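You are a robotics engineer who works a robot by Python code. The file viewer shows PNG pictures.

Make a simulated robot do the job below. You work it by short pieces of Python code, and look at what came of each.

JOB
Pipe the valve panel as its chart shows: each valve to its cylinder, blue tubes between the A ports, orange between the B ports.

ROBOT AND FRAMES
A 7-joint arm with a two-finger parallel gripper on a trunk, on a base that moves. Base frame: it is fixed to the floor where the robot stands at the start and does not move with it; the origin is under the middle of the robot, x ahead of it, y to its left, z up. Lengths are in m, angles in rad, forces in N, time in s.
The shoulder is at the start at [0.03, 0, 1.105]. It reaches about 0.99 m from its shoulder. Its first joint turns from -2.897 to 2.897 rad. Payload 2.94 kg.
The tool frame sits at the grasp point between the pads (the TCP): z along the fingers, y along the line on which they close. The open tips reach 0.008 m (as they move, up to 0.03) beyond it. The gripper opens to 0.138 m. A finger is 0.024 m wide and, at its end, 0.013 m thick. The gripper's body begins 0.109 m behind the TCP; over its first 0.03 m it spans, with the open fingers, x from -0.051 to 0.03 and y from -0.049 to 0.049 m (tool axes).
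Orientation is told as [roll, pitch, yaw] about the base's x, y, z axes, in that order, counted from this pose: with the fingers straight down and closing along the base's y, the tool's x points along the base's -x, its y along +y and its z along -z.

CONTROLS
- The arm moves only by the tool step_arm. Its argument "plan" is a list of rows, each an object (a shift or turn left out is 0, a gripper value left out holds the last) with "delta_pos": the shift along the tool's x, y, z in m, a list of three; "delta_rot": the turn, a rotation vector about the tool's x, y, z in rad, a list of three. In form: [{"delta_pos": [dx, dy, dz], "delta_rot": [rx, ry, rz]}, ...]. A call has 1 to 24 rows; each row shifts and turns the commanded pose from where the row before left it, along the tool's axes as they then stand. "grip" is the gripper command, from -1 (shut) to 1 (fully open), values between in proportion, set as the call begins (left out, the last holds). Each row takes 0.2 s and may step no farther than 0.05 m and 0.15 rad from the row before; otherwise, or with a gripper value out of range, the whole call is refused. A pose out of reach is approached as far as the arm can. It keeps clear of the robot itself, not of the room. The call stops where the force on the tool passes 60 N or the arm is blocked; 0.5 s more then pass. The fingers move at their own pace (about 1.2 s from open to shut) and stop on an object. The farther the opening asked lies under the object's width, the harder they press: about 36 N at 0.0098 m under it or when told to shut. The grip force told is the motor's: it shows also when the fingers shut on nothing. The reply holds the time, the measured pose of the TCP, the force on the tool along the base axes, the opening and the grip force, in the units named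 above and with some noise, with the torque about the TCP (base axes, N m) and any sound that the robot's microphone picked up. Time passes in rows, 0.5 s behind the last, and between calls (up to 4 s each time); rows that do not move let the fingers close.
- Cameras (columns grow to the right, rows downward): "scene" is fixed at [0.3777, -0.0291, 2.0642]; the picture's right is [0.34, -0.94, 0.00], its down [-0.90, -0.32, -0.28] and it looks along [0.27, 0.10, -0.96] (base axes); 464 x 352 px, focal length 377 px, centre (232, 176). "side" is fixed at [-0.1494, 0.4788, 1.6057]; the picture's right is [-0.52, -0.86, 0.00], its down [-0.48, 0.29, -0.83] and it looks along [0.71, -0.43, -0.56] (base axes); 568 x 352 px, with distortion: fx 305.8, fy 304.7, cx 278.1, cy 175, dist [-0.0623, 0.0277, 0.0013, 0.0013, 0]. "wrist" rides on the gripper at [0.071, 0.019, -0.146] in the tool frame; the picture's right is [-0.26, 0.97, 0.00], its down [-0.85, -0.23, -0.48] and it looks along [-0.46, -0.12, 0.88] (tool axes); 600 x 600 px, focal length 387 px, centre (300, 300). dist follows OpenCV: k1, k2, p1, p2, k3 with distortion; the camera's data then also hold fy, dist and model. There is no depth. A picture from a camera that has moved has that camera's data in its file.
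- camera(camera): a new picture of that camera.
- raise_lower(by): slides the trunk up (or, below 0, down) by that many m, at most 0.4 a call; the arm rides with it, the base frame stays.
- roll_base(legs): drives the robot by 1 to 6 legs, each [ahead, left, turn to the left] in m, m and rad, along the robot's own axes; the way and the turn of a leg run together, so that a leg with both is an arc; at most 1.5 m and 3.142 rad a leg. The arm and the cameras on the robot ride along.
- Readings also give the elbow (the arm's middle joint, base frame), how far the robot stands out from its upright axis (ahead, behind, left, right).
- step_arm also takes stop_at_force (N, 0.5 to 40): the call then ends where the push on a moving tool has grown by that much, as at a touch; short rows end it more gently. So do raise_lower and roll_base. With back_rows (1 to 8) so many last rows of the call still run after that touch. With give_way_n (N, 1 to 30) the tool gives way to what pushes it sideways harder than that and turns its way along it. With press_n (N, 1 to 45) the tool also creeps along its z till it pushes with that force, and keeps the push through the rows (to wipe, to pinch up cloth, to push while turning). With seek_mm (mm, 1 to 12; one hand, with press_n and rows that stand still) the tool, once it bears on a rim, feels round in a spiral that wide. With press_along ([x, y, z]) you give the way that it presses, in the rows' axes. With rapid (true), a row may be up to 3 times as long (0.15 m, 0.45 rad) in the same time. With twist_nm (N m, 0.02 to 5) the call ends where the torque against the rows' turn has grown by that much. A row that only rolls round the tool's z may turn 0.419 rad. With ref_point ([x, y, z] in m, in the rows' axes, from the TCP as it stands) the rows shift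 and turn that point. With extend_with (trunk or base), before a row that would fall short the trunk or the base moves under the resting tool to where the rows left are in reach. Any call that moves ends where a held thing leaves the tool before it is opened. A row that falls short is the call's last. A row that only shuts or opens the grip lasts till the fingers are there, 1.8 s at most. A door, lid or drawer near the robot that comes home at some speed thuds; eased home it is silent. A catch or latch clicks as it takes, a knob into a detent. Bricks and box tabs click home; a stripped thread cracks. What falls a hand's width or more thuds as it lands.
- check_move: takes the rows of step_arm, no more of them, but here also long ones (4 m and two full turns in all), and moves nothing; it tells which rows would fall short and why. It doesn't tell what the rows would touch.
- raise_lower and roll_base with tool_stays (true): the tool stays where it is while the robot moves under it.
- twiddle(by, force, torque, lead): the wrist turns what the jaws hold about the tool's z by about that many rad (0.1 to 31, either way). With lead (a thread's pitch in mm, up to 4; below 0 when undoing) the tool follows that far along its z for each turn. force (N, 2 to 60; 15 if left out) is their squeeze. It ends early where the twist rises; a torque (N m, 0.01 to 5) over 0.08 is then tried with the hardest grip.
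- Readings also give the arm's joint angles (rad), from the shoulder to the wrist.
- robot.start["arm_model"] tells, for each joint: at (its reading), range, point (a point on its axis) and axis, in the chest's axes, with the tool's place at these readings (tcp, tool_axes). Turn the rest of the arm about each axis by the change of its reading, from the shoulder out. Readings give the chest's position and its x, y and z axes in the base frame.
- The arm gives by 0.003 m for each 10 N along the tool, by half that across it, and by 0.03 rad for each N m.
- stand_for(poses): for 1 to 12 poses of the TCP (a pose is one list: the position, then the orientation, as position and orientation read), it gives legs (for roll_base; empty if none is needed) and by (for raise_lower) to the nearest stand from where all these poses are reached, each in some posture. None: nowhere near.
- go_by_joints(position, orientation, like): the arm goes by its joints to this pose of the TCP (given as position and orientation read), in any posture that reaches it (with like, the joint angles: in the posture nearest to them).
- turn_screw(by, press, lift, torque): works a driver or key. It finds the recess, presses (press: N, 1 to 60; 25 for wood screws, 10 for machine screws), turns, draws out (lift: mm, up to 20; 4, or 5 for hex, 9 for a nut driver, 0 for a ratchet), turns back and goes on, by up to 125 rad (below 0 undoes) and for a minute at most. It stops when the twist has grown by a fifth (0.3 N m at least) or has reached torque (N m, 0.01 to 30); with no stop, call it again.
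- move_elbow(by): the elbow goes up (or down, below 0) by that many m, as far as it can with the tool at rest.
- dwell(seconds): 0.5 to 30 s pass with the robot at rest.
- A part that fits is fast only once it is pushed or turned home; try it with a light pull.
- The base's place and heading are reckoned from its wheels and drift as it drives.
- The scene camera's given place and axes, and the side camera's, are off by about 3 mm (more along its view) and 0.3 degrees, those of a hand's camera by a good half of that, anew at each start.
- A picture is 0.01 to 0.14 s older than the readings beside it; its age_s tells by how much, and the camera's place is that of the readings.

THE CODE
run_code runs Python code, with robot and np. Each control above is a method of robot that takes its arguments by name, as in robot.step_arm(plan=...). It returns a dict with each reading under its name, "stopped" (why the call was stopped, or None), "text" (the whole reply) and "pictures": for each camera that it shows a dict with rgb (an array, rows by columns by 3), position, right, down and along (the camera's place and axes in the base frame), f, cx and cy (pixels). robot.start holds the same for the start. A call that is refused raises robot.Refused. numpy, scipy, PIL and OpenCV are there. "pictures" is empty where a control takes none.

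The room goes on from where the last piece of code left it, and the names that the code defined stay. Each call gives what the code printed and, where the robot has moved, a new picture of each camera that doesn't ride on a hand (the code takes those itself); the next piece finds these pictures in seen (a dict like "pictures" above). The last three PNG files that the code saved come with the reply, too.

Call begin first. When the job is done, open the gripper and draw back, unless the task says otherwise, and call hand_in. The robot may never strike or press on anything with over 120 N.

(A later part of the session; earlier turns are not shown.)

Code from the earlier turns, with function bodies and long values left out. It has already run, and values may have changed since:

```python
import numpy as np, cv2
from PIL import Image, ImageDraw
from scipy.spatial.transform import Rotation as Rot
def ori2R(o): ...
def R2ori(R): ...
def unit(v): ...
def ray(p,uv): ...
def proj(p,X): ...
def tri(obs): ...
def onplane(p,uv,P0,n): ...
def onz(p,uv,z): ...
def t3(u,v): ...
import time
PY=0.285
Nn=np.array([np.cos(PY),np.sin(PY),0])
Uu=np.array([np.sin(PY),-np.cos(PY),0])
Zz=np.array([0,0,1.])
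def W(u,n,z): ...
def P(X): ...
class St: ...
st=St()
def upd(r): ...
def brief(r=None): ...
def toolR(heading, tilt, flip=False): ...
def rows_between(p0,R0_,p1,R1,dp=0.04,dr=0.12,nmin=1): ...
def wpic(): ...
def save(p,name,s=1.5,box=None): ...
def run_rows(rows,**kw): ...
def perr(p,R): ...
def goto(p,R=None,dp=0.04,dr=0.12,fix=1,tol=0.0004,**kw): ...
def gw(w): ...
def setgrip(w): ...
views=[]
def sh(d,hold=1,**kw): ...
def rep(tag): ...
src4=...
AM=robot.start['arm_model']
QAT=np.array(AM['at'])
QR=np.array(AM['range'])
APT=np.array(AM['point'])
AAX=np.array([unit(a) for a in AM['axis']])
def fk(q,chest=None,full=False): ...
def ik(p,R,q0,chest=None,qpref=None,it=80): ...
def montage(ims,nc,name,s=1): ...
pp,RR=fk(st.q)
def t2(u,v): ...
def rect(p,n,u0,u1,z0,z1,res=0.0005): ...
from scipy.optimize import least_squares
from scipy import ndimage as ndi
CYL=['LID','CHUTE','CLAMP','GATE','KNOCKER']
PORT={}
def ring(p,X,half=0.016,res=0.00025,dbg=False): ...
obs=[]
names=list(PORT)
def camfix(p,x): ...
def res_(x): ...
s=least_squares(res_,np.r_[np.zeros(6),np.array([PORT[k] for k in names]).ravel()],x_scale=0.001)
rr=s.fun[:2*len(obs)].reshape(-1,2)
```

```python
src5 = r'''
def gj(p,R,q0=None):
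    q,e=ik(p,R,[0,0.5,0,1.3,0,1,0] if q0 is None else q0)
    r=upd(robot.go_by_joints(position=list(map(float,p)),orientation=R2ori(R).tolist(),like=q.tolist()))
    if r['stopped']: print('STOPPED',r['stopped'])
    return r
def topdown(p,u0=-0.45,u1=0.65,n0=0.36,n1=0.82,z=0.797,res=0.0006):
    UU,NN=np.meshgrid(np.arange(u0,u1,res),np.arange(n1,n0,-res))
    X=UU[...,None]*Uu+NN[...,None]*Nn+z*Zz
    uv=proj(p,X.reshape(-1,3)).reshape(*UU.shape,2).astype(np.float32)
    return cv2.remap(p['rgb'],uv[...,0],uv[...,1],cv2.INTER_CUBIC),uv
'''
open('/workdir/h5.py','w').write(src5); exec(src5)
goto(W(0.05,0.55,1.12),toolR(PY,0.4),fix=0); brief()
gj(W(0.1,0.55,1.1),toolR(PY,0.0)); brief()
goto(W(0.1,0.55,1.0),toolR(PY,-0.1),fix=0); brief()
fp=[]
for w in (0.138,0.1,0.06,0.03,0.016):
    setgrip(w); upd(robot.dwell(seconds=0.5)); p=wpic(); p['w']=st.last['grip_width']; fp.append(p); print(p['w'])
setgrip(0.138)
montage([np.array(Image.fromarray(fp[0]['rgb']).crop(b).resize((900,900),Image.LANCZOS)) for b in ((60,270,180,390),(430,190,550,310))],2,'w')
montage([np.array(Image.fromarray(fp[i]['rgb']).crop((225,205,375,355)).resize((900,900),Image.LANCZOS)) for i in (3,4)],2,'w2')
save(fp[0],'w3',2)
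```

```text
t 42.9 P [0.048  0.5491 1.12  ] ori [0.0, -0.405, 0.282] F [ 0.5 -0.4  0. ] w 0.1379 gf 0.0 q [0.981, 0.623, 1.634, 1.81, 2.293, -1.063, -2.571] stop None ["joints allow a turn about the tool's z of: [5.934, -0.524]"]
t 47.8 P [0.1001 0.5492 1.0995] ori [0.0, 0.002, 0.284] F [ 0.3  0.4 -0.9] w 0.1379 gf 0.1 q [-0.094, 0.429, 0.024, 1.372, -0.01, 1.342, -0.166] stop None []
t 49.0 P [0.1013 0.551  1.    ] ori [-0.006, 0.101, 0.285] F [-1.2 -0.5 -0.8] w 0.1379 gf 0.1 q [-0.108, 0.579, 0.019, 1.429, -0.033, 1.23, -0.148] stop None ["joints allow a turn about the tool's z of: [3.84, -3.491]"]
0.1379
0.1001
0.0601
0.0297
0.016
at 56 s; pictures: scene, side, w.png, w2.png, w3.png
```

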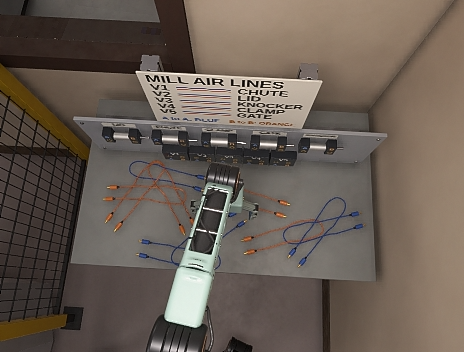

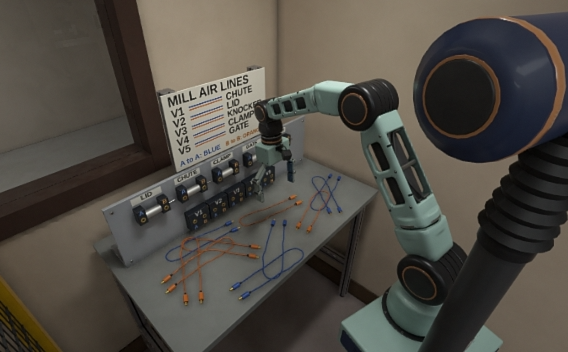

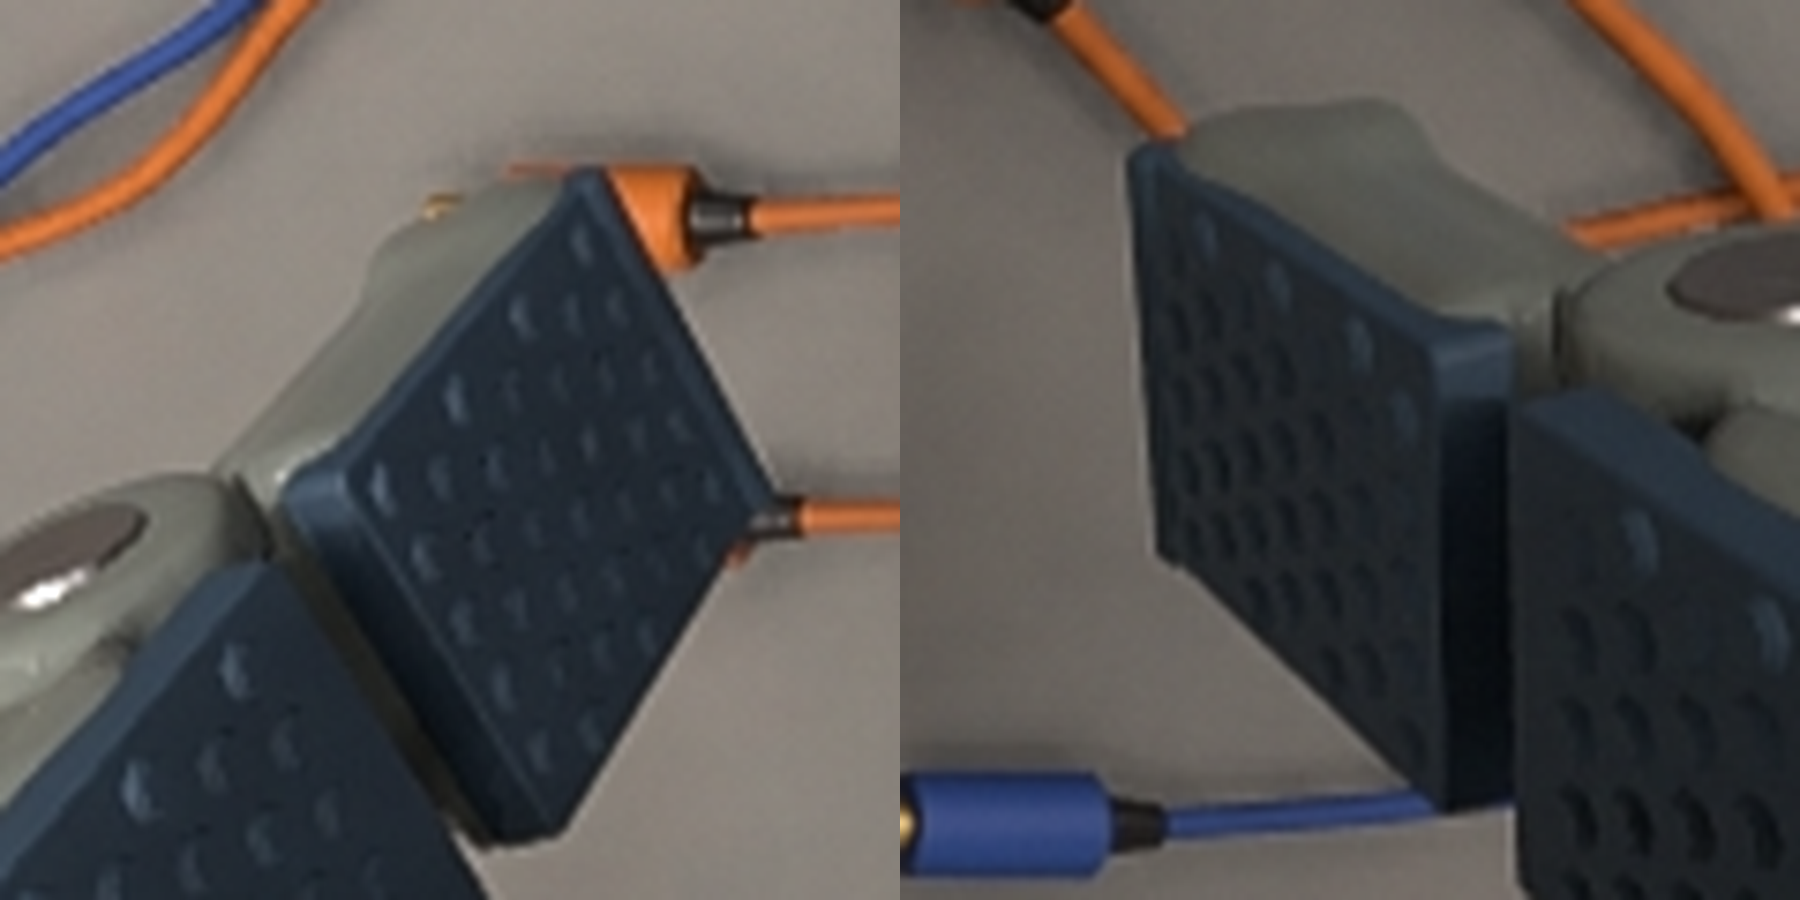

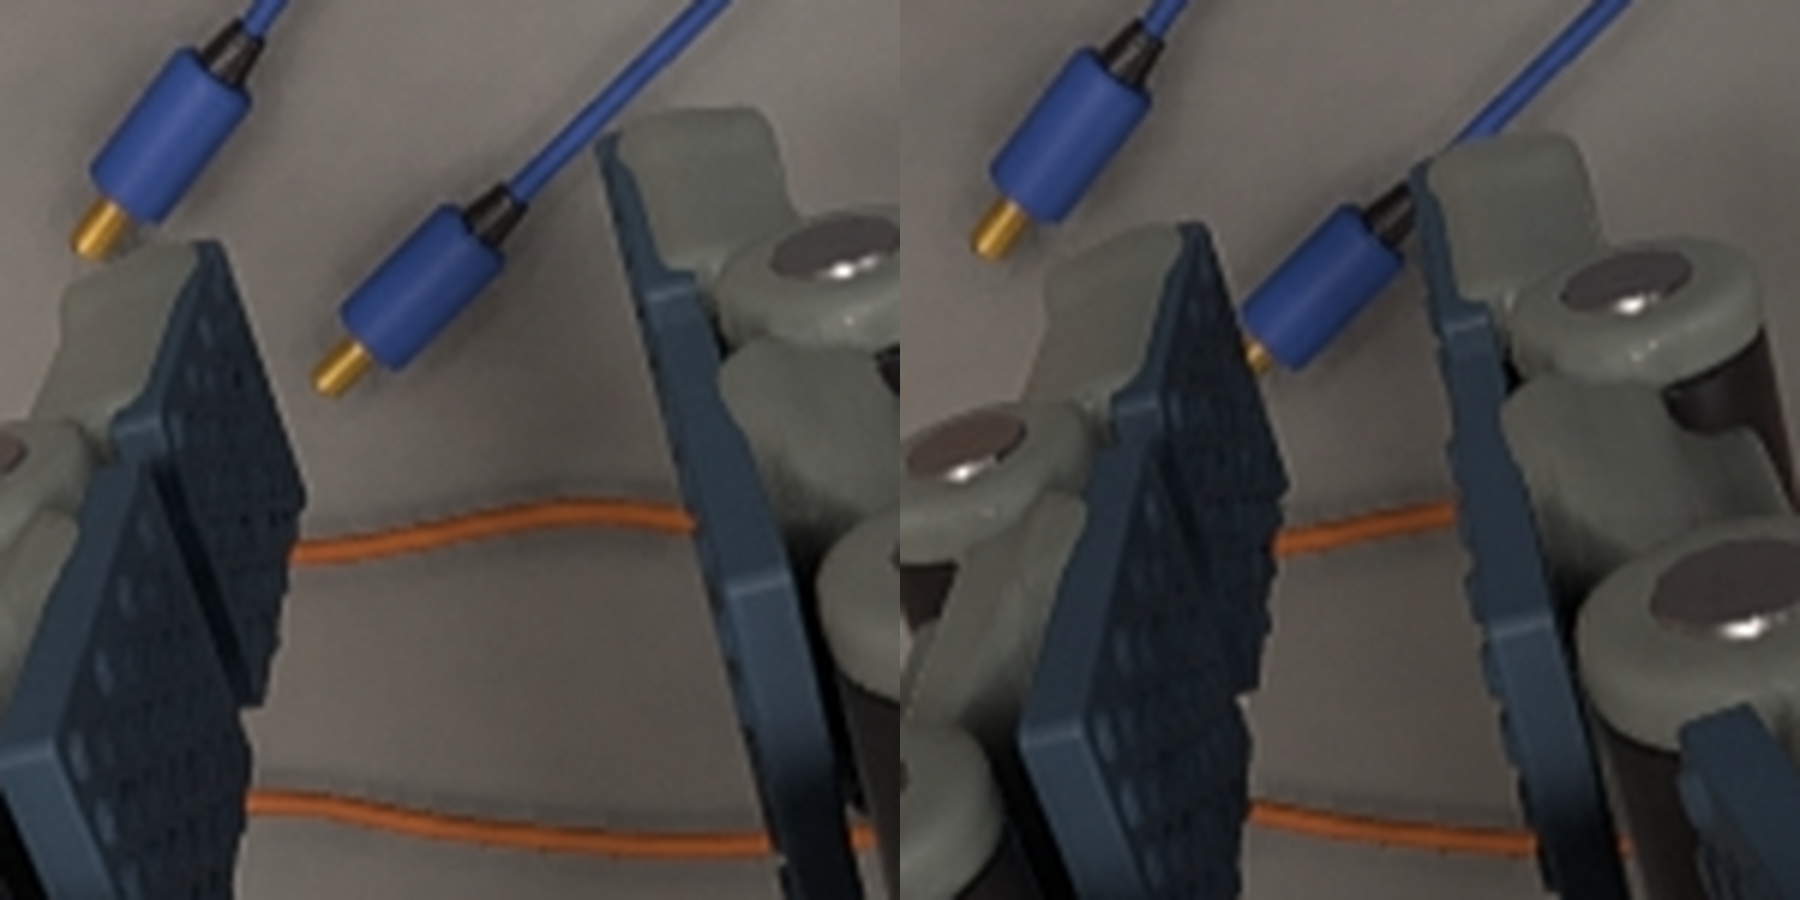

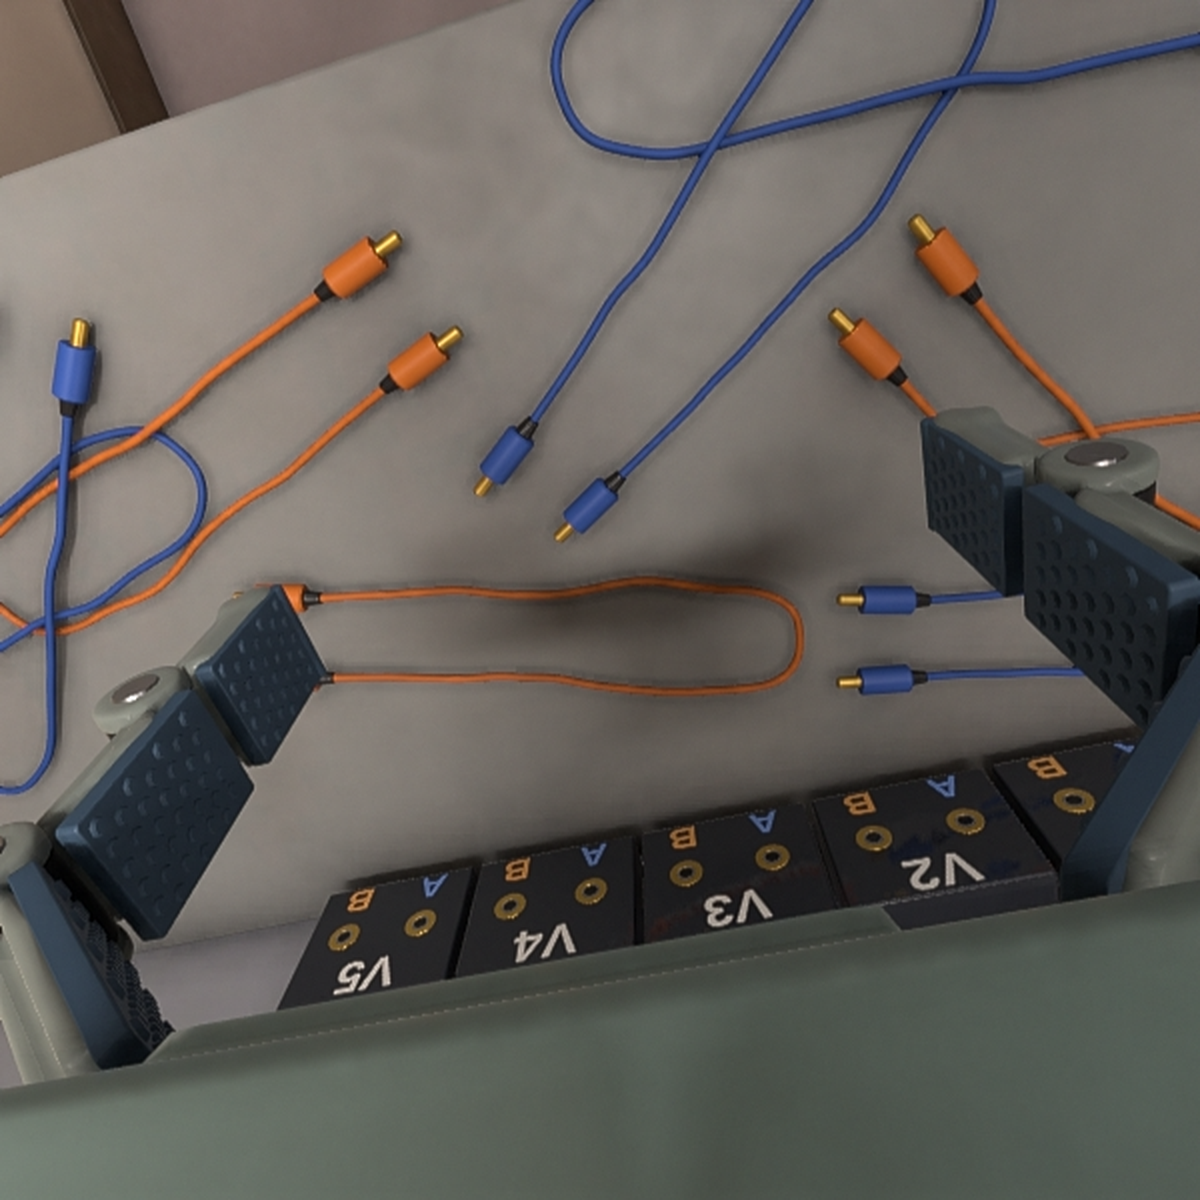

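```python
def toolcam(p):
    R=p['tR']; return {'position':R.T@(p['position']-p['tp']),'right':R.T@p['right'],'down':R.T@p['down'],'along':R.T@p['along'],'f':p['f'],'cx':300,'cy':300}
tcs=[toolcam(p) for p in views+fp]
TC={k:np.mean([t[k] for t in tcs],0) for k in tcs[0]}; print(TC); print(np.std([t['position'] for t in tcs],0),np.std([t['along'] for t in tcs],0))
def pair(a,b,w,cam=TC):
    o,d1=ray(cam,a);_,d2=ray(cam,b)
    s,*_=np.linalg.lstsq(np.stack([-d1,d2],1),np.array([0,w,0]),rcond=None); return o+s[0]*d1,o+s[1]*d2
print(pair((139.9,291.6),(459.6,209.8),0.1379)); print(pair((163.1,336.2),(463.6,263.2),0.1379))
print(pair((260.7,244.5),(323.5,228.3),0.0297)); print(pair((275,241.5),(309.2,232.5),0.016))
for uv,x in (((260.7,244.5),0.012),((275.7,287.8),-0.012),((323.5,228.3),0.012),((275,241.5),0.012),((289.5,285.7),-0.012),((309.2,232.5),0.012)): print(onplane(TC,uv,[x,0,0],np.array([1.,0,0])))
maps=[]
for u,n,z,yaw,tl in ((-0.15,0.52,1.05,0,-0.15),(0.1,0.47,1.05,0,-0.25),(0.38,0.5,1.05,0,-0.15),(0.36,0.55,1.03,1.2,0),(0.1,0.55,1.03,2.4,0),(-0.1,0.55,1.05,1.2,0),(-0.1,0.55,1.05,-1.2,0),(0.1,0.55,1.03,-2.4,0),(0.2,0.55,1.03,-1.2,0)):
    tp=W(u,n,z);tR=toolR(PY+yaw,tl)
    c=robot.check_move(plan=rows_between(st.p,st.R,tp,tR))['text']
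    if 'every row' not in c: print(u,n,z,c); continue
    goto(tp,tR,fix=0); upd(robot.dwell(seconds=0.6)); print(P(st.p),st.q,(perr(tp,tR)[0]*1000).round(1))
    maps.append(wpic())
montage(maps,3,'w')
```

```text
{'position': array([ 0.0703,  0.0202, -0.146 ]), 'right': array([-0.2629,  0.9648,  0.0003]), 'down': array([-0.8487, -0.2311, -0.4757]), 'along': array([-0.4589, -0.1254,  0.8796]), 'f': np.float64(386.80000000000007), 'cx': np.float64(300.0), 'cy': np.float64(300.0)}
[0.0006 0.0007 0.0007] [0.001  0.0013 0.0004]
(array([ 0.0141, -0.068 ,  0.0049]), array([0.014 , 0.0699, 0.0049]))
(array([-0.01  , -0.068 ,  0.0047]), array([-0.0095,  0.0699,  0.005 ]))
(array([ 0.0151, -0.0137,  0.0227]), array([0.015 , 0.016 , 0.0227]))
(array([ 0.0154, -0.0066,  0.0206]), array([0.0155, 0.0094, 0.0206]))
[ 0.012  -0.0156  0.0321]
[-0.012  -0.0152  0.0312]
[0.012  0.0158 0.0318]
[ 0.012  -0.0082  0.031 ]
[-0.012  -0.0078  0.0297]
[0.012  0.0088 0.0311]
[-0.1503  0.519   1.052 ] [-0.492  0.529  0.124  1.367 -0.016  1.389  0.321] [ 1.1 -0.  -2. ]
[0.0995 0.4697 1.0494] [-0.103  0.428  0.003  1.548 -0.042  1.408 -0.162] [ 0.5 -0.4  0.6]
[0.3779 0.4984 1.0492] [ 0.305  0.789 -0.075  0.929 -0.04   1.545 -0.646] [ 2.2 -1.6  0.8]
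[0.3622 0.5534 1.03  ] [ 0.398  0.805  0.192  0.955 -0.141  1.393 -1.723] [-3.9  1.2  0. ]
[0.1001 0.552  1.0296] [ 0.227  0.513  0.478  1.504 -0.246  1.182 -2.393] [-2.  -0.4  0.4]
[-0.1025  0.5505  1.0494] [-0.274  0.485  0.312  1.454 -0.154  1.232 -0.876] [ 0.2 -2.5  0.6]
[-0.0965  0.5482  1.0507] [-0.579  0.457 -0.133  1.47   0.066  1.216  1.353] [ 0.7  3.9 -0.7]
[0.0999 0.548  1.0322] [-0.414  0.496 -0.426  1.511  0.215  1.182  2.068] [ 1.9  0.5 -2.2]
[0.1989 0.5506 1.0291] [-0.068  0.555 -0.201  1.388  0.115  1.211  0.773] [-0.3 -1.2  0.9]
at 85 s; pictures: scene, side, w.png
```

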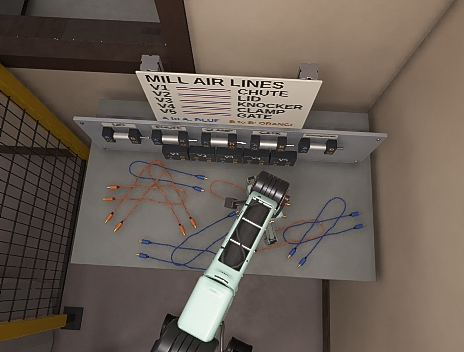

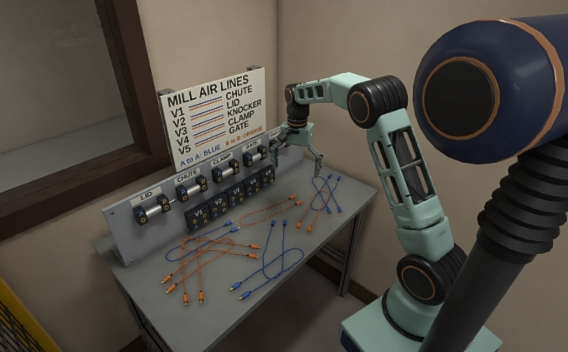

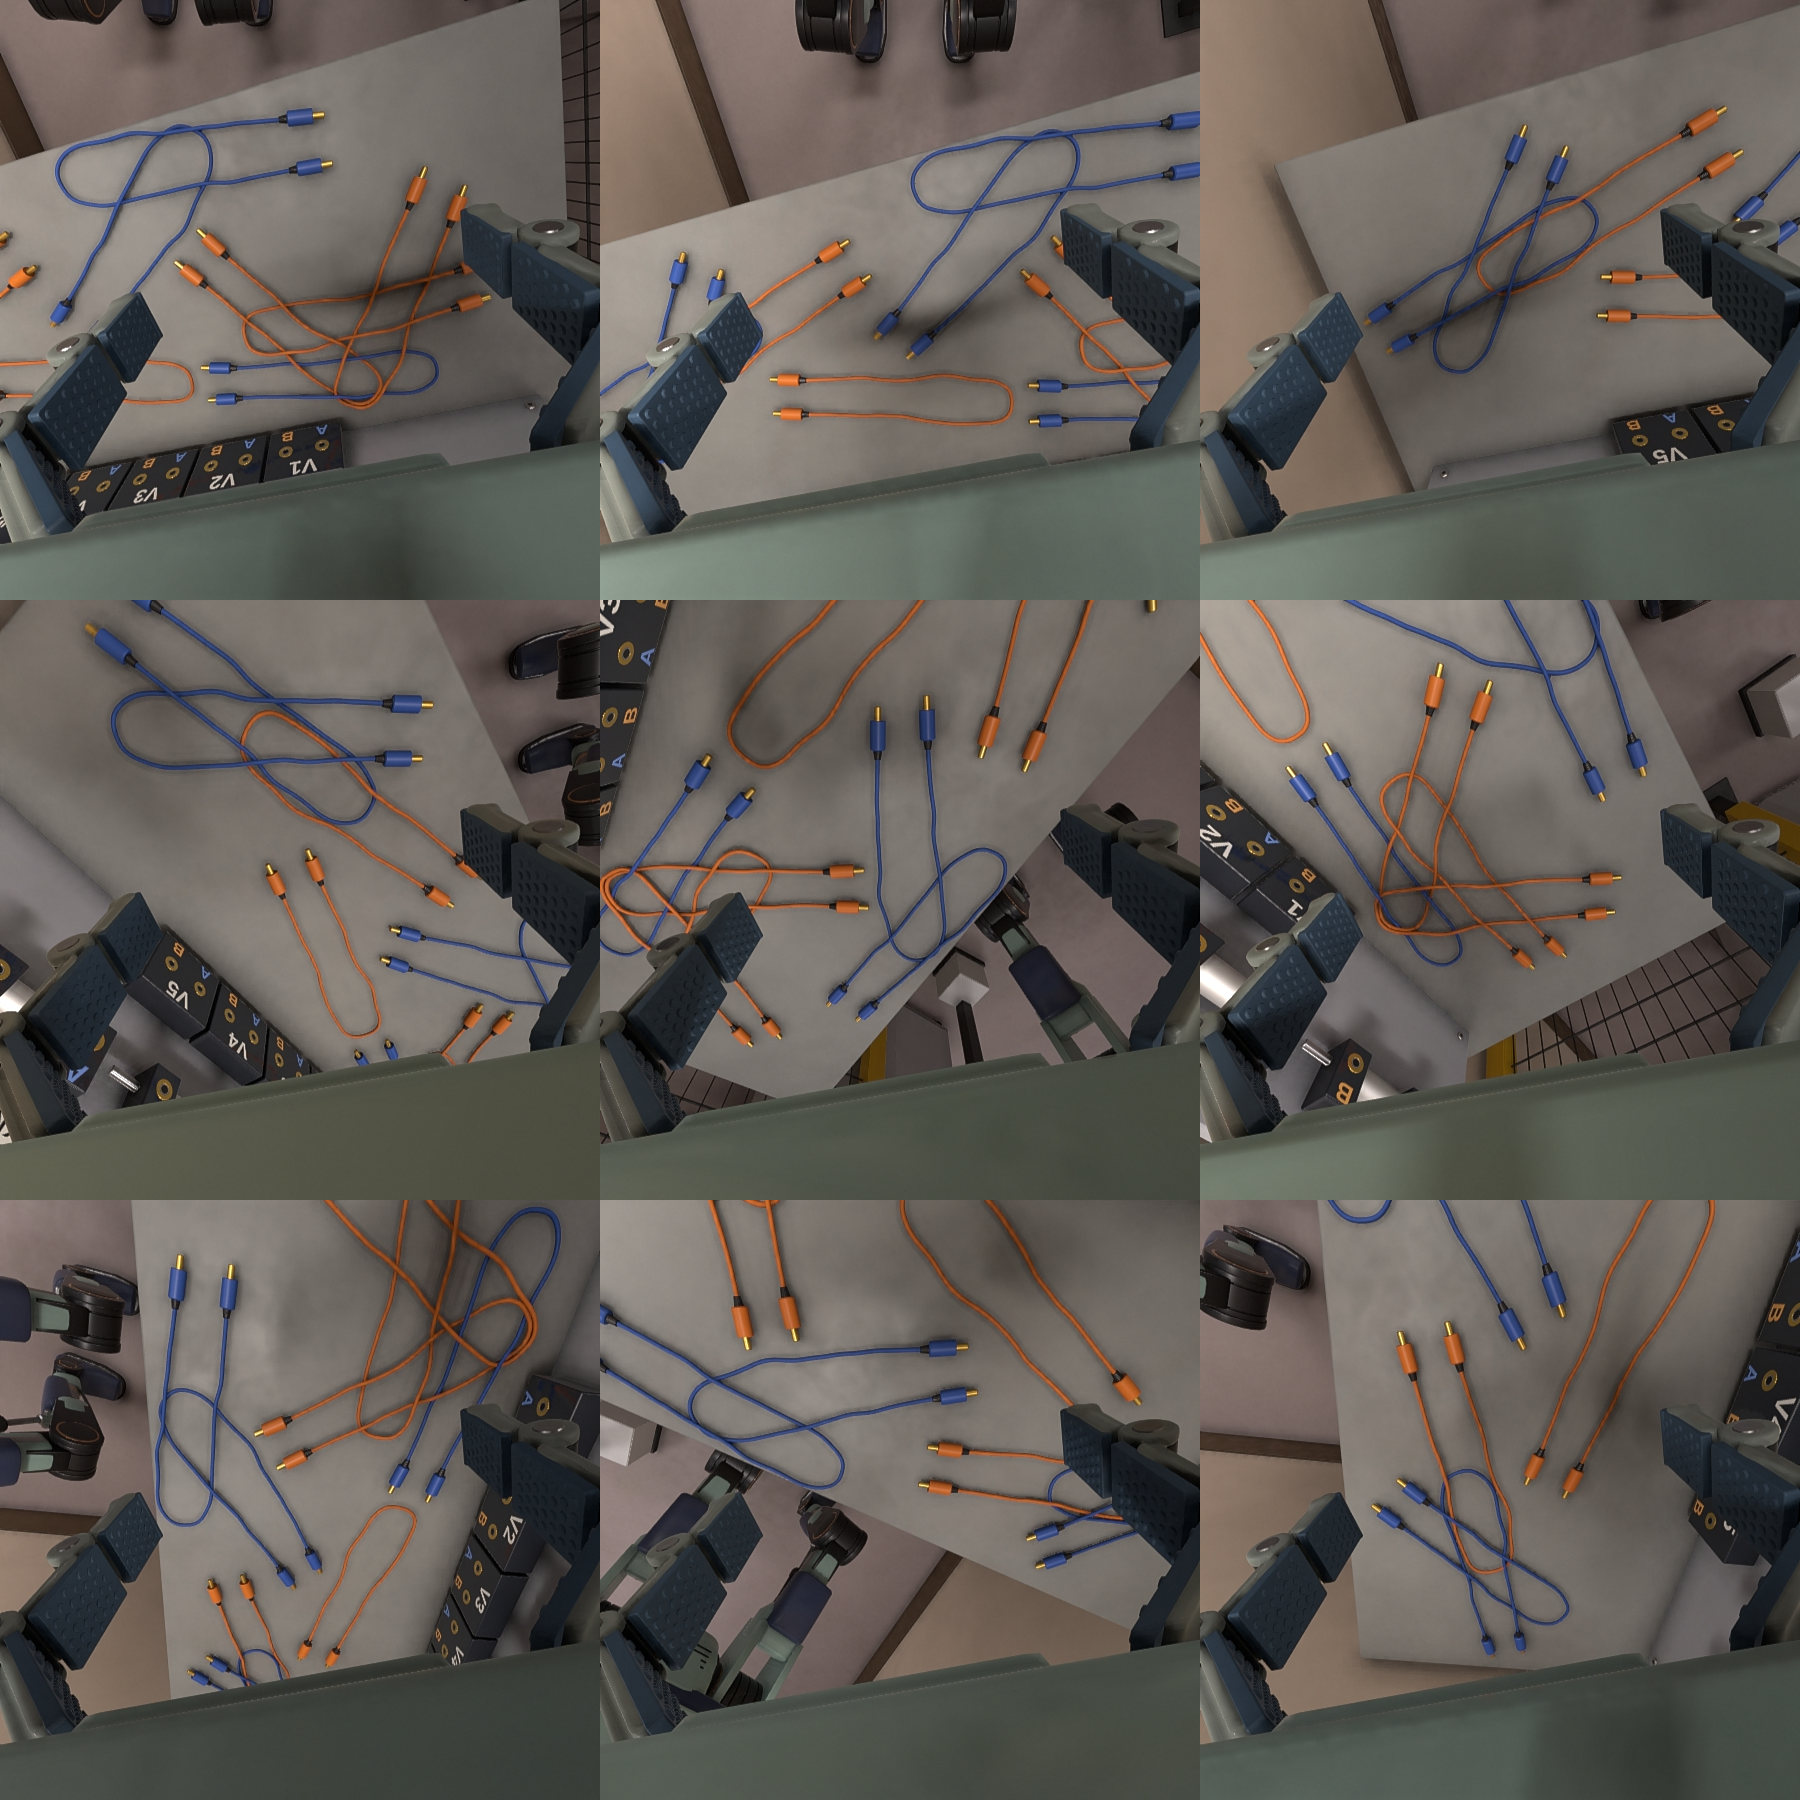

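```python
fm=np.zeros((600,600),np.uint8)
cv2.fillPoly(fm,[np.array([(0,400),(40,335),(90,315),(115,288),(145,286),(170,336),(135,392),(85,478),(95,505),(440,445),(528,440),(535,400),(560,365),(505,320),(455,270),(453,200),(505,198),(585,215),(600,245),(600,600),(0,600)])],1)
def mosaic(ps,u0=-0.42,u1=0.62,n0=0.37,n1=0.8,z=0.798,res=0.0006,mask=None):
    best=None
    for p in ps:
        im,uv=topdown(p,u0,u1,n0,n1,z,res)
        ok=(uv[...,0]>2)&(uv[...,0]<597)&(uv[...,1]>2)&(uv[...,1]<597)
        ok&=cv2.remap(fm if mask is None else mask,uv[...,0],uv[...,1],cv2.INTER_NEAREST)==0
        UU,NN=np.meshgrid(np.arange(u0,u1,res),np.arange(n1,n0,-res)); c=P(p['position'])
        d=np.hypot(UU-c[0],NN-c[1]); d[~ok]=9
        if best is None: best=d.copy();out=im*ok[...,None]
        else:
            m=d<best; out[m]=im[m]; best[m]=d[m]
    im=Image.fromarray(out.astype(np.uint8)); dr=ImageDraw.Draw(im)
    for u in np.arange(np.ceil(u0*20)/20,u1,0.05):
        x=(u-u0)/res; dr.line([x,0,x,8],fill=(255,255,0)); dr.text((x-12,10),'%.2f'%u,fill=(255,255,0))
        for n in np.arange(np.ceil(n0*20)/20,n1,0.05):
            y=(n1-n)/res; dr.line([x-2,y,x+2,y],fill=(255,255,0)); dr.line([x,y-2,x,y+2],fill=(255,255,0))
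    for n in np.arange(np.ceil(n0*20)/20,n1,0.05): dr.text((2,(n1-n)/res-5),'%.2f'%n,fill=(255,255,0))
    return np.array(im)
save(mosaic(maps[:3]),'w',1)
save(maps[0],'w2',5,(170,170,500,430))
save(maps[3],'w3',4,(80,40,440,260))
```

```text
at 85 s; pictures: w.png, w2.png, w3.png
```

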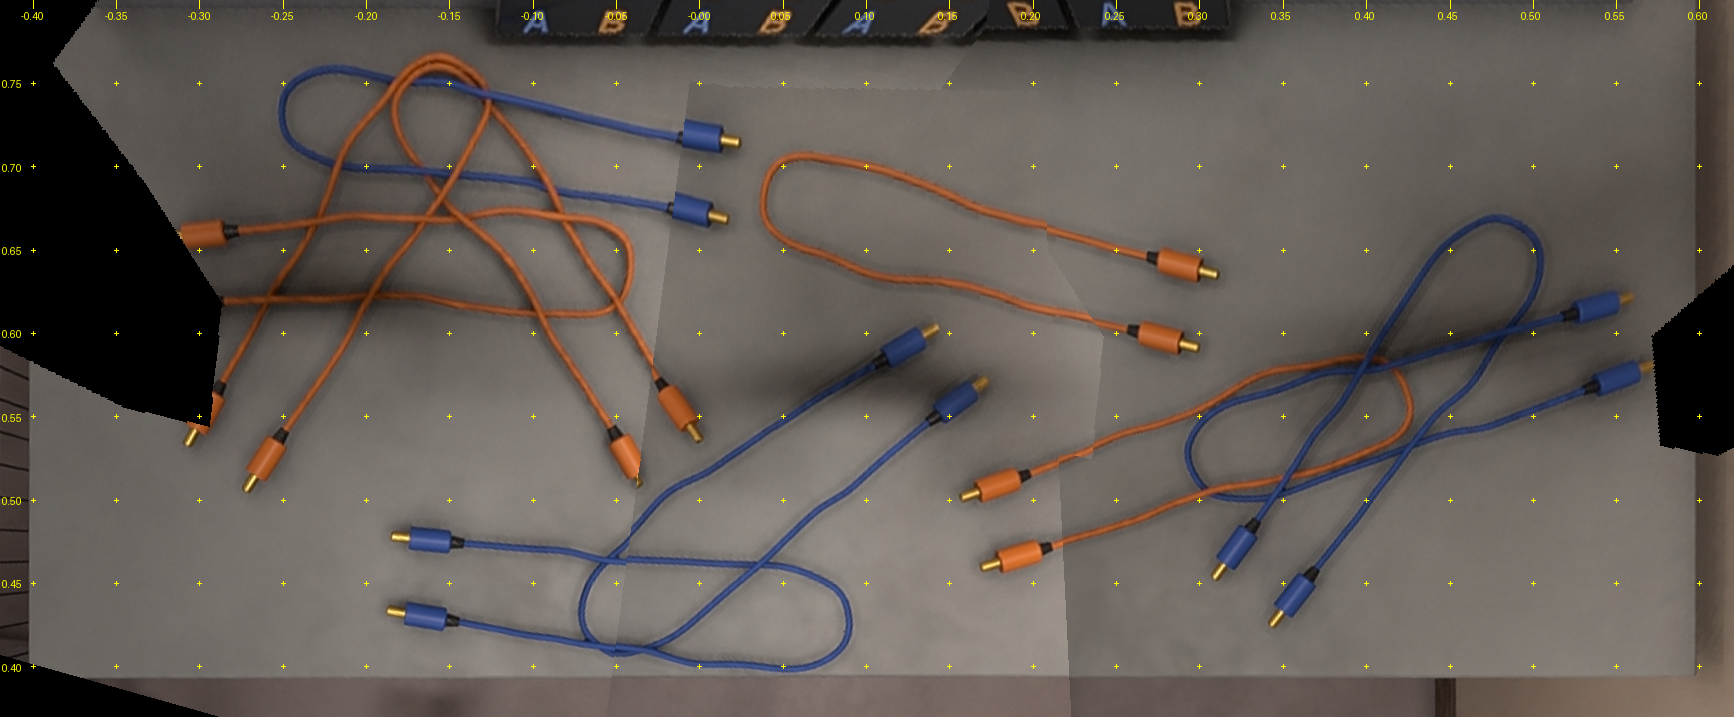

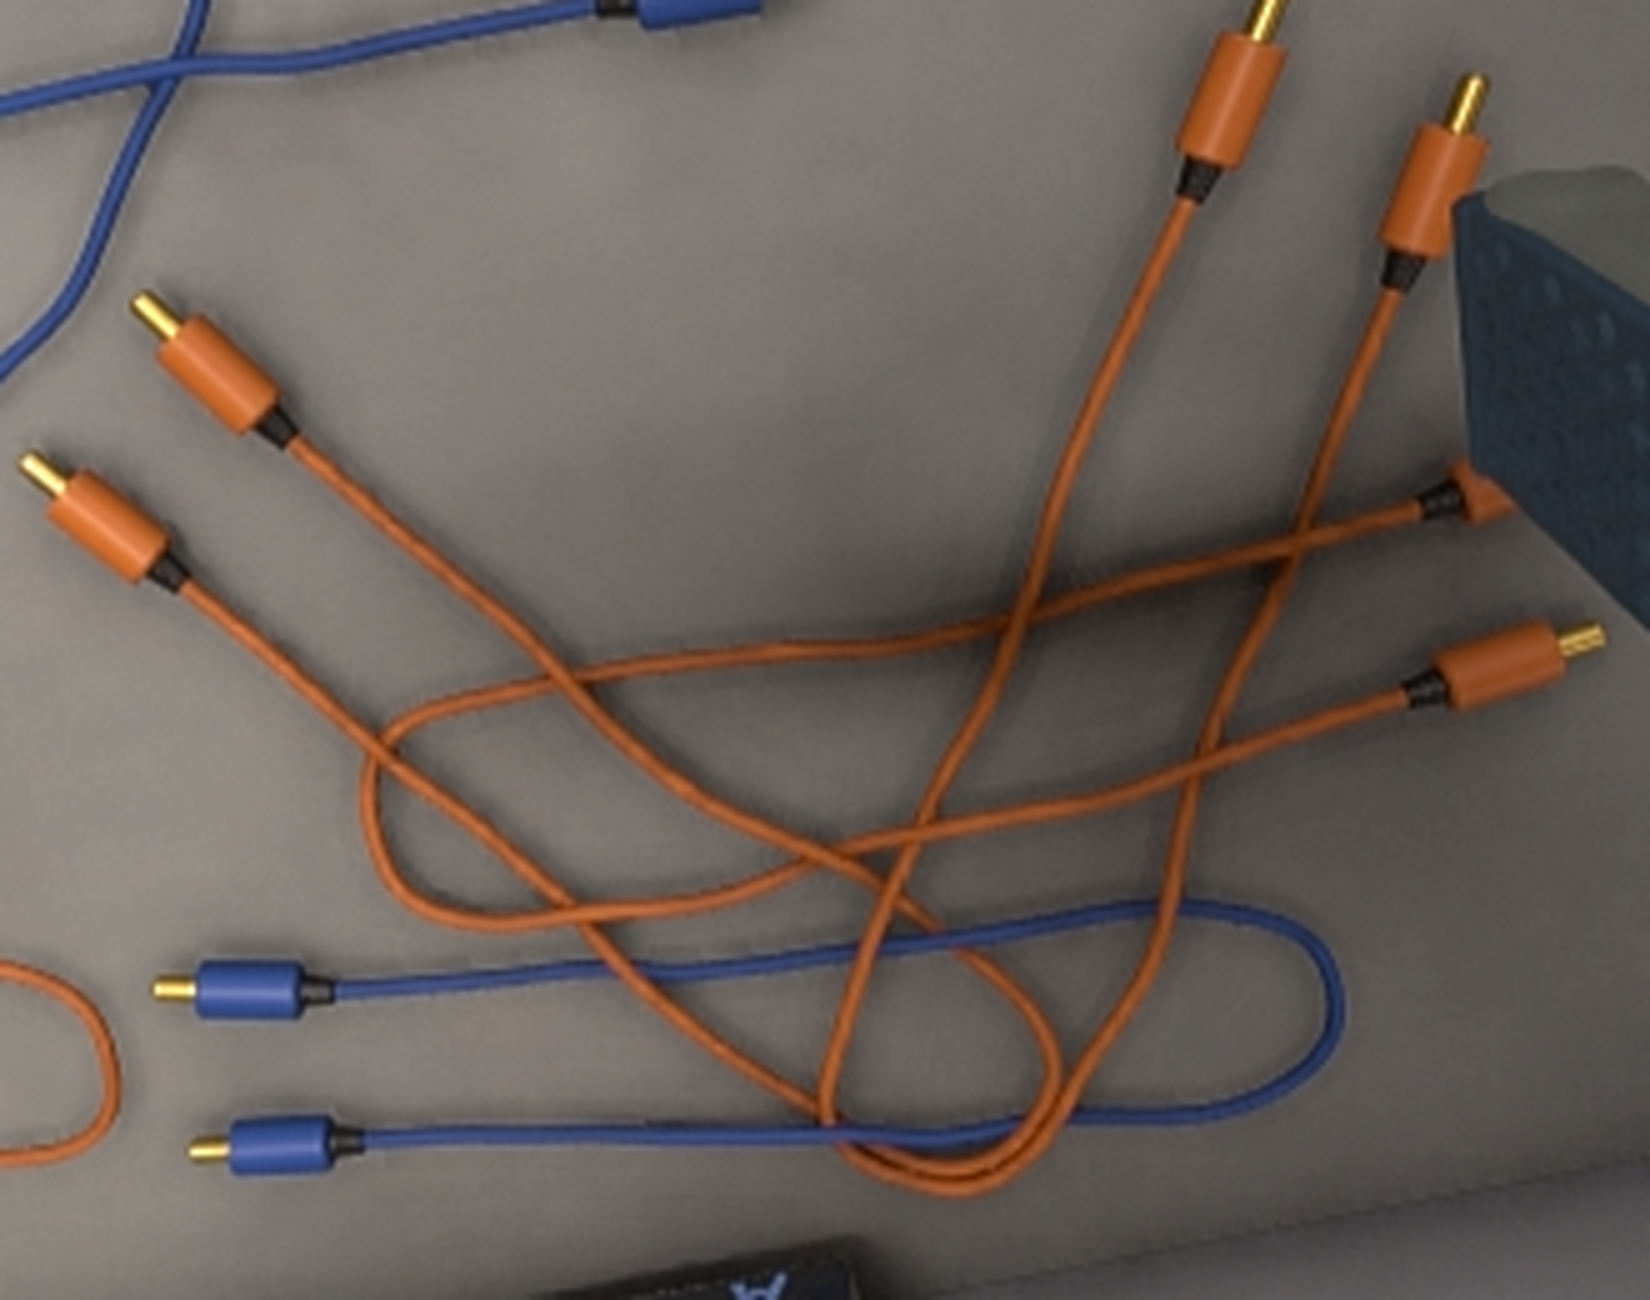

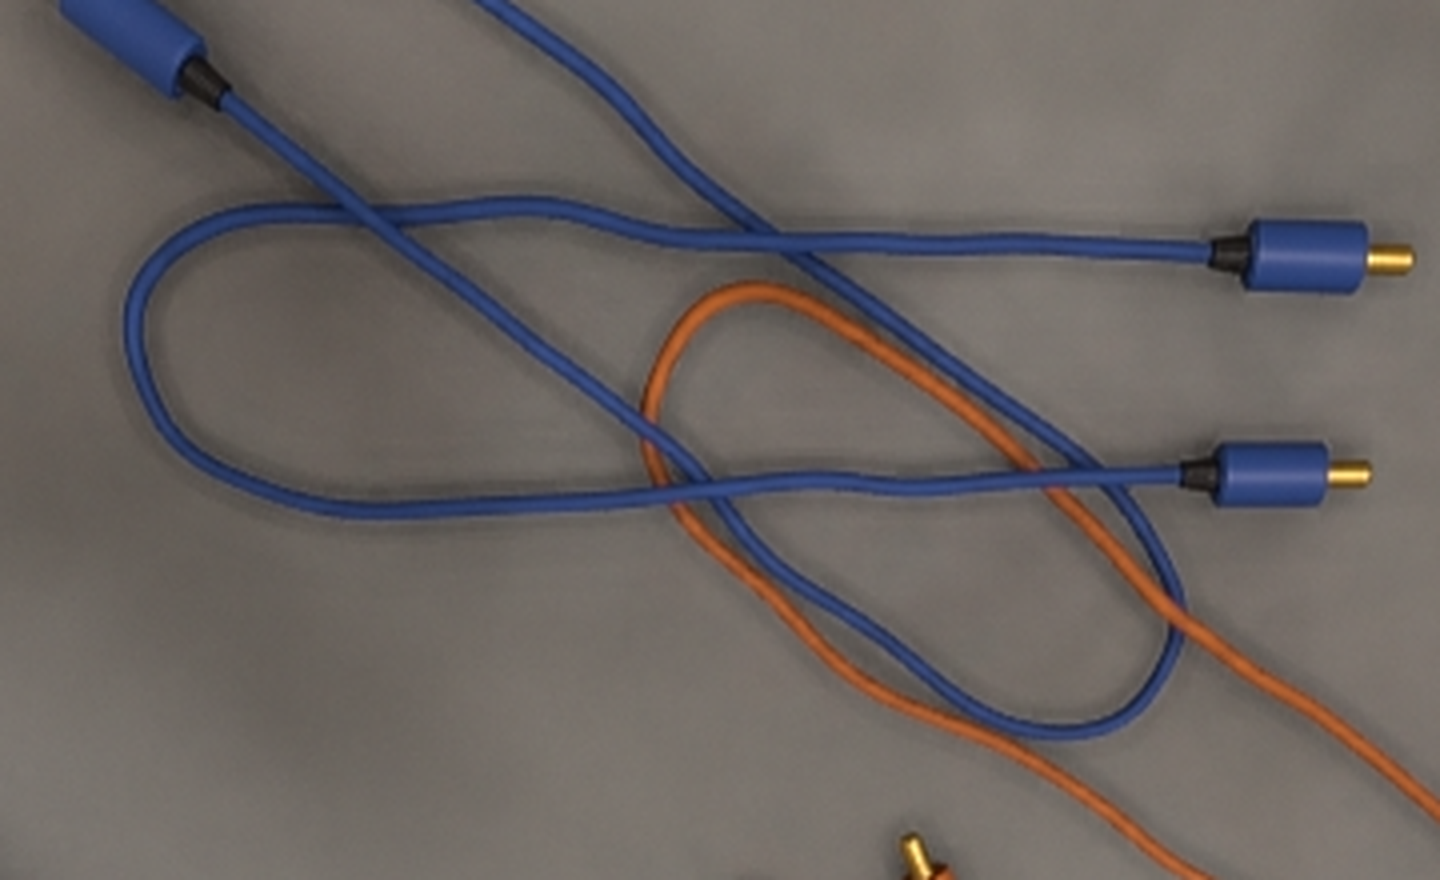

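```python
src6 = r'''
from scipy.optimize import least_squares
from scipy import ndimage as ndi
DIM=dict(Lb=0.024,Rb=0.007,Ls=0.012,Rs=0.0027)
def feats(rgb,col):
    f=rgb.astype(float); R,G,B=f[...,0],f[...,1],f[...,2]
    if col=='b': body=B-(R+G)/2+8
    else: body=R-G*1.35+B*0.25-2
    gold=(R+G)/2-B-(0 if col=='b' else 0)
    return body,gold
def hullpts(p,c0,c1,r,step=1.5):
    a=unit(c1-c0); e1=unit(np.cross(a,[0.1,0.2,1.])); e2=np.cross(a,e1)
    t=np.linspace(0,2*np.pi,48,endpoint=False); ring_=r*(np.outer(np.cos(t),e1)+np.outer(np.sin(t),e2))
    uv=proj(p,np.vstack([c0+ring_,c1+ring_]))
    return uv[cv2.convexHull(uv.astype(np.float32),returnPoints=False)[:,0]]
def sdist(poly,pts):
    a=poly;b=np.roll(poly,-1,0);d=b-a;L=np.linalg.norm(d,axis=1);k=L>1e-6;a=a[k];d=d[k]/L[k,None];L=L[k]
    n=np.stack([d[:,1],-d[:,0]],1); n*=np.sign(((a-poly.mean(0))*n).sum(1))[:,None]
    v=pts[:,None]-a[None]; s=(v*n).sum(2).max(1)
    t=np.clip((v*d).sum(2),0,L); e=np.linalg.norm(v-t[...,None]*d,axis=2).min(1)
    return np.where(s>0,e,s)
def samp(poly,step=1.0):
    a=poly;b=np.roll(poly,-1,0);L=np.linalg.norm(b-a,axis=1);cs=np.r_[0,np.cumsum(L)]
    s=np.arange(0,cs[-1],step);i=np.searchsorted(cs,s,side='right')-1
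    d=(b-a)[i]/L[i,None];pt=a[i]+d*(s-cs[i])[:,None];n=np.stack([d[:,1],-d[:,0]],1)
    n*=np.sign(((pt-poly.mean(0))*n).sum(1))[:,None]; return pt,n
def plugpolys(p,F,a,D=None):
    D=D or DIM
    return hullpts(p,F-a*D['Lb'],F,D['Rb']),hullpts(p,F,F+a*D['Ls'],D['Rs']),hullpts(p,F-a*(D['Lb']+0.02),F-a*D['Lb'],0.0042)
def edges(img,pt,n,rad,minc,mask=None):
    s=np.arange(-rad-1.5,rad+1.51,0.25); Q=pt[:,None]+n[:,None]*s[None,:,None]
    pr=ndi.map_coordinates(img,[Q[...,1],Q[...,0]],order=1,mode='nearest'); out=[]
    for k in range(len(pt)):
        x,y=pt[k]
        if not(3<x<596 and 3<y<596): continue
        if mask is not None and mask[int(y),int(x)]: continue
        g=ndi.gaussian_filter1d(pr[k],2,order=1)[6:-6]; j=g.argmin()
        if -g[j]*4<minc or j==0 or j==len(g)-1: continue
        dj=0.5*(g[j-1]-g[j+1])/(g[j-1]-2*g[j]+g[j+1]+1e-9)
        out.append(pt[k]+n[k]*(s[6+j]+dj*0.25))
    return np.array(out).reshape(-1,2)
def plugedges(p,F,a,col,rad,mask=None):
    if 'ft'+col not in p: p['ft'+col]=feats(p['rgb'],col)
    body,gold=p['ft'+col]; B,S,Rl=plugpolys(p,F,a)
    pt,n=samp(B); k=(sdist(S,pt)>1)&(sdist(Rl,pt)>1); eb=edges(body,pt[k],n[k],rad,8,mask)
    pt,n=samp(S); k=sdist(B,pt)>2; es=edges(gold,pt[k],n[k],min(rad,3),8,mask)
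    return eb,es
def plugres(p,F,a,e,D=None):
    B,S,_=plugpolys(p,F,a,D)
    return np.r_[sdist(B,e[0]) if len(e[0]) else [],sdist(S,e[1]) if len(e[1]) else []]
def hdir(h,pitch=0): return np.cos(pitch)*(np.cos(h)*Nn-np.sin(h)*Uu)+np.sin(pitch)*Zz   # h: 0 towards the panel, + to the left
def fitplug(p,u,n,h,col,z,mask=None,search=0.008):
    # (u,n): middle of the body
    if 'ft'+col not in p: p['ft'+col]=feats(p['rgb'],col)
    if search:
        bm=ndi.gaussian_filter(np.clip(p['ft'+col][0],0,40),0.7); gm=np.clip(p['ft'+col][1],0,60); best=None
        A=np.array([(s,t) for s in np.linspace(-0.011,0.011,7) for t in (-0.0055,0,0.0055)])
        O=np.array([(s,t) for s in np.linspace(-0.011,0.011,5) for t in (-0.011,0.011)]+[(0.016,0.006),(0.016,-0.006),(-0.016,0),(-0.016,0.006),(-0.016,-0.006)])
        G=np.array([(0.016,0),(0.019,0),(0.022,0)])
        g=np.arange(-search,search+1e-6,0.001); DU,DN=[x.ravel() for x in np.meshgrid(g,g)]
        for dh in np.arange(-0.3,0.31,0.1):
            a=hdir(h+dh);b=np.cross(Zz,a); C=(u+DU)[:,None]*Uu+(n+DN)[:,None]*Nn+z*Zz
            def sm(img,Q):
                uv=proj(p,(C[:,None]+Q[None,:,:1]*a+Q[None,:,1:]*b).reshape(-1,3)); return ndi.map_coordinates(img,[uv[:,1],uv[:,0]],order=1).reshape(len(C),-1).mean(1)
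            sc_=sm(bm,A)-sm(bm,O)+0.2*sm(gm,G); k=sc_.argmax()
            if best is None or sc_[k]>best[0]: best=(sc_[k],u+DU[k],n+DN[k],h+dh)
        _,u,n,h=best
    x=np.array([u,n,h])
    def FA(x): a=hdir(x[2]); return W(x[0],x[1],z)+a*DIM['Lb']/2,a
    for rad in (4,2.5,1.5):
        e=plugedges(p,*FA(x),col,rad,mask)
        if len(e[0])<15: return None
        s=least_squares(lambda x:plugres(p,*FA(x),e),x,x_scale=[0.001,0.001,0.05],loss='soft_l1',f_scale=0.5); x=s.x
    return x,e,np.sqrt(np.mean(s.fun**2))
def drawplug(p,F,a,s=6,half=45,e=None,extra=None):
    c=proj(p,F-a*0.005); x0,y0=int(c[0]-half),int(c[1]-half)
    im=Image.fromarray(p['rgb']).crop((x0,y0,x0+2*half,y0+2*half)).resize((2*half*s,2*half*s),Image.BICUBIC); dr=ImageDraw.Draw(im)
    T=lambda q:[tuple(v) for v in ((np.atleast_2d(q)-[x0,y0]+.5)*s).tolist()]
    for poly in plugpolys(p,F,a)[:2]: dr.line(T(np.vstack([poly,poly[:1]])),fill=(0,255,0))
    if e is not None:
        for q in e:
            if len(q): dr.point(T(q),fill=(255,255,255))
    for poly in (extra or []): dr.line(T(poly),fill=(255,0,255))
    return np.array(im)
'''
open('/workdir/h6.py','w').write(src6); exec(src6)
def px2(x,y): return (-0.42+x*0.0006,0.8-y*0.0006)
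raw={'b1a':((703,136),(740,142)),'b1b':((692,211),(728,219)),'o1a':((1179,264),(1218,274)),'o1b':((1161,338),(1198,347)),
'b2a':((904,346),(938,327)),'b2b':((957,401),(987,379)),'b3a':((430,541),(392,536)),'b3b':((425,617),(387,610)),
'o2a':((998,486),(961,496)),'o2b':((1019,557),(981,567)),'b4a':((1236,546),(1215,579)),'b4b':((1295,594),(1271,626)),
'b5a':((1597,306),(1633,296)),'b5b':((1617,378),(1652,366)),'o3a':((678,409),(701,442)),'o3b':((626,456),(645,489)),
'o4a':((265,458),(245,491)),'o4b':((207,413),(186,446)),'o5a':((202,234),(165,238)),'o5b':((190,304),(153,308))}
PL={}
for k,(c,t) in raw.items():
    c=np.array(px2(*c));t=np.array(px2(*t));d=t-c; PL[k]=np.r_[c,np.arctan2(-d[0],d[1])]
pobs=[];ims=[]
t0=time.time()
for vi,p in enumerate(maps):
    for k,x in PL.items():
        X=W(x[0],x[1],0.802); uv=proj(p,X)
        if (X-p['position'])@p['along']<0.05 or not(30<uv[0]<570 and 30<uv[1]<570): continue
        if fm[int(uv[1])-22:int(uv[1])+22,int(uv[0])-22:int(uv[0])+22].any(): continue
        r_=fitplug(p,*x,k[0],0.802,fm)
        if r_ is None: continue
        pobs.append((vi,k,r_[1],r_[0],r_[2]))
        a=hdir(r_[0][2]); 
        if len(ims)<24: ims.append(drawplug(p,W(*r_[0][:2],0.802)+a*0.012,a,5,30,r_[1]))
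print(time.time()-t0,len(pobs))
for k in PL: print(k,[(o[0],(o[3]*[1000,1000,57.3]).round(1).tolist(),round(float(o[4]),2)) for o in pobs if o[1]==k])
montage(ims,6,'w')
```

```text
11.04765248298645 77
b1a [(0, [3.7, 712.4, -99.7], 0.4), (4, [-0.2, 714.9, -99.2], 0.58), (5, [5.9, 714.4, -99.5], 0.37)]
b1b [(0, [-3.3, 669.3, -104.6], 0.42), (1, [-7.3, 672.8, -104.7], 0.44), (4, [-6.5, 671.8, -105.0], 0.57), (5, [-0.7, 670.9, -104.7], 0.38), (6, [-3.5, 672.8, -104.8], 0.39)]
o1a [(1, [293.9, 640.5, -104.3], 0.36), (2, [288.1, 639.4, -104.7], 0.44), (3, [290.3, 638.0, -105.0], 0.26), (8, [290.8, 638.9, -104.5], 0.42)]
o1b [(1, [282.6, 597.1, -104.4], 0.39), (2, [276.1, 596.4, -104.8], 0.44), (3, [277.3, 595.3, -104.8], 0.35), (8, [280.2, 595.4, -104.8], 0.38)]
b2a [(1, [120.8, 589.8, -59.0], 0.32), (3, [113.6, 585.8, -59.2], 0.5), (4, [121.3, 588.9, -60.0], 0.59), (6, [122.1, 589.5, -60.0], 0.33), (7, [119.8, 588.9, -59.9], 0.53), (8, [118.6, 588.6, -59.5], 0.59)]
b2b [(1, [151.3, 557.0, -54.0], 0.36), (3, [145.2, 553.4, -53.8], 0.47), (4, [152.4, 556.5, -53.7], 0.57), (6, [153.8, 557.2, -54.1], 0.37), (7, [150.7, 556.4, -54.1], 0.51), (8, [149.5, 556.1, -53.4], 0.51)]
b3a [(0, [-162.2, 476.1, 84.5], 0.49), (4, [-163.1, 477.1, 84.3], 0.32), (5, [-160.3, 476.8, 84.1], 0.4), (6, [-163.2, 478.3, 84.4], 0.47)]
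b3b [(0, [-165.0, 430.7, 81.0], 0.58), (4, [-166.0, 431.4, 81.3], 0.31), (5, [-163.3, 431.1, 81.0], 0.4), (6, [-165.7, 432.6, 80.9], 0.45)]
o2a [(1, [178.1, 508.9, 109.7], 0.44), (2, [172.1, 507.7, 109.2], 0.45), (3, [174.2, 506.4, 109.3], 0.37), (4, [178.0, 507.8, 109.7], 0.36), (6, [179.7, 508.9, 109.3], 0.45), (7, [176.6, 507.9, 109.9], 0.43), (8, [174.7, 507.3, 109.5], 0.41)]
o2b [(1, [191.0, 466.5, 107.0], 0.42), (2, [185.1, 465.4, 106.9], 0.45), (4, [190.4, 465.5, 107.2], 0.43), (6, [194.1, 466.8, 106.8], 0.41), (7, [189.0, 465.5, 107.2], 0.4), (8, [187.2, 465.0, 107.1], 0.4)]
b4a [(2, [322.3, 471.9, 144.2], 0.49), (3, [324.5, 471.3, 143.9], 0.63), (7, [327.6, 471.5, 141.9], 0.43), (8, [325.7, 471.5, 142.0], 0.48)]
b4b [(1, [363.4, 445.8, 142.2], 0.44), (2, [356.7, 443.3, 142.0], 0.52), (3, [359.1, 442.7, 142.4], 0.67), (7, [361.9, 443.3, 142.2], 0.47)]
b5a [(2, [533.9, 613.8, -74.0], 0.39), (3, [535.7, 612.8, -74.1], 0.5)]
b5b [(8, [548.9, 570.4, -70.1], 0.31)]
o3a [(0, [-9.7, 551.7, -146.3], 0.25), (3, [-17.7, 551.6, -143.8], 0.38), (4, [-12.3, 553.9, -145.5], 0.42), (5, [-8.1, 552.9, -145.7], 0.35), (6, [-10.2, 554.8, -146.0], 0.37), (7, [-13.1, 553.0, -145.3], 0.44)]
o3b [(0, [-44.5, 525.9, -150.1], 0.36), (4, [-46.6, 527.7, -151.3], 0.36), (5, [-43.0, 527.1, -150.3], 0.47), (6, [-45.1, 528.7, -150.1], 0.36), (7, [-47.8, 527.4, -150.4], 0.38)]
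o4a [(0, [-259.4, 524.8, 146.7], 0.43), (4, [-261.9, 526.7, 145.8], 0.38), (5, [-258.7, 526.1, 147.0], 0.45)]
o4b [(5, [-295.2, 553.8, 150.8], 0.38)]
o5a [(5, [-295.1, 659.4, 95.5], 0.4)]
o5b [(5, [-303.6, 617.3, 95.9], 0.33)]
at 85 s; pictures: w.png
```

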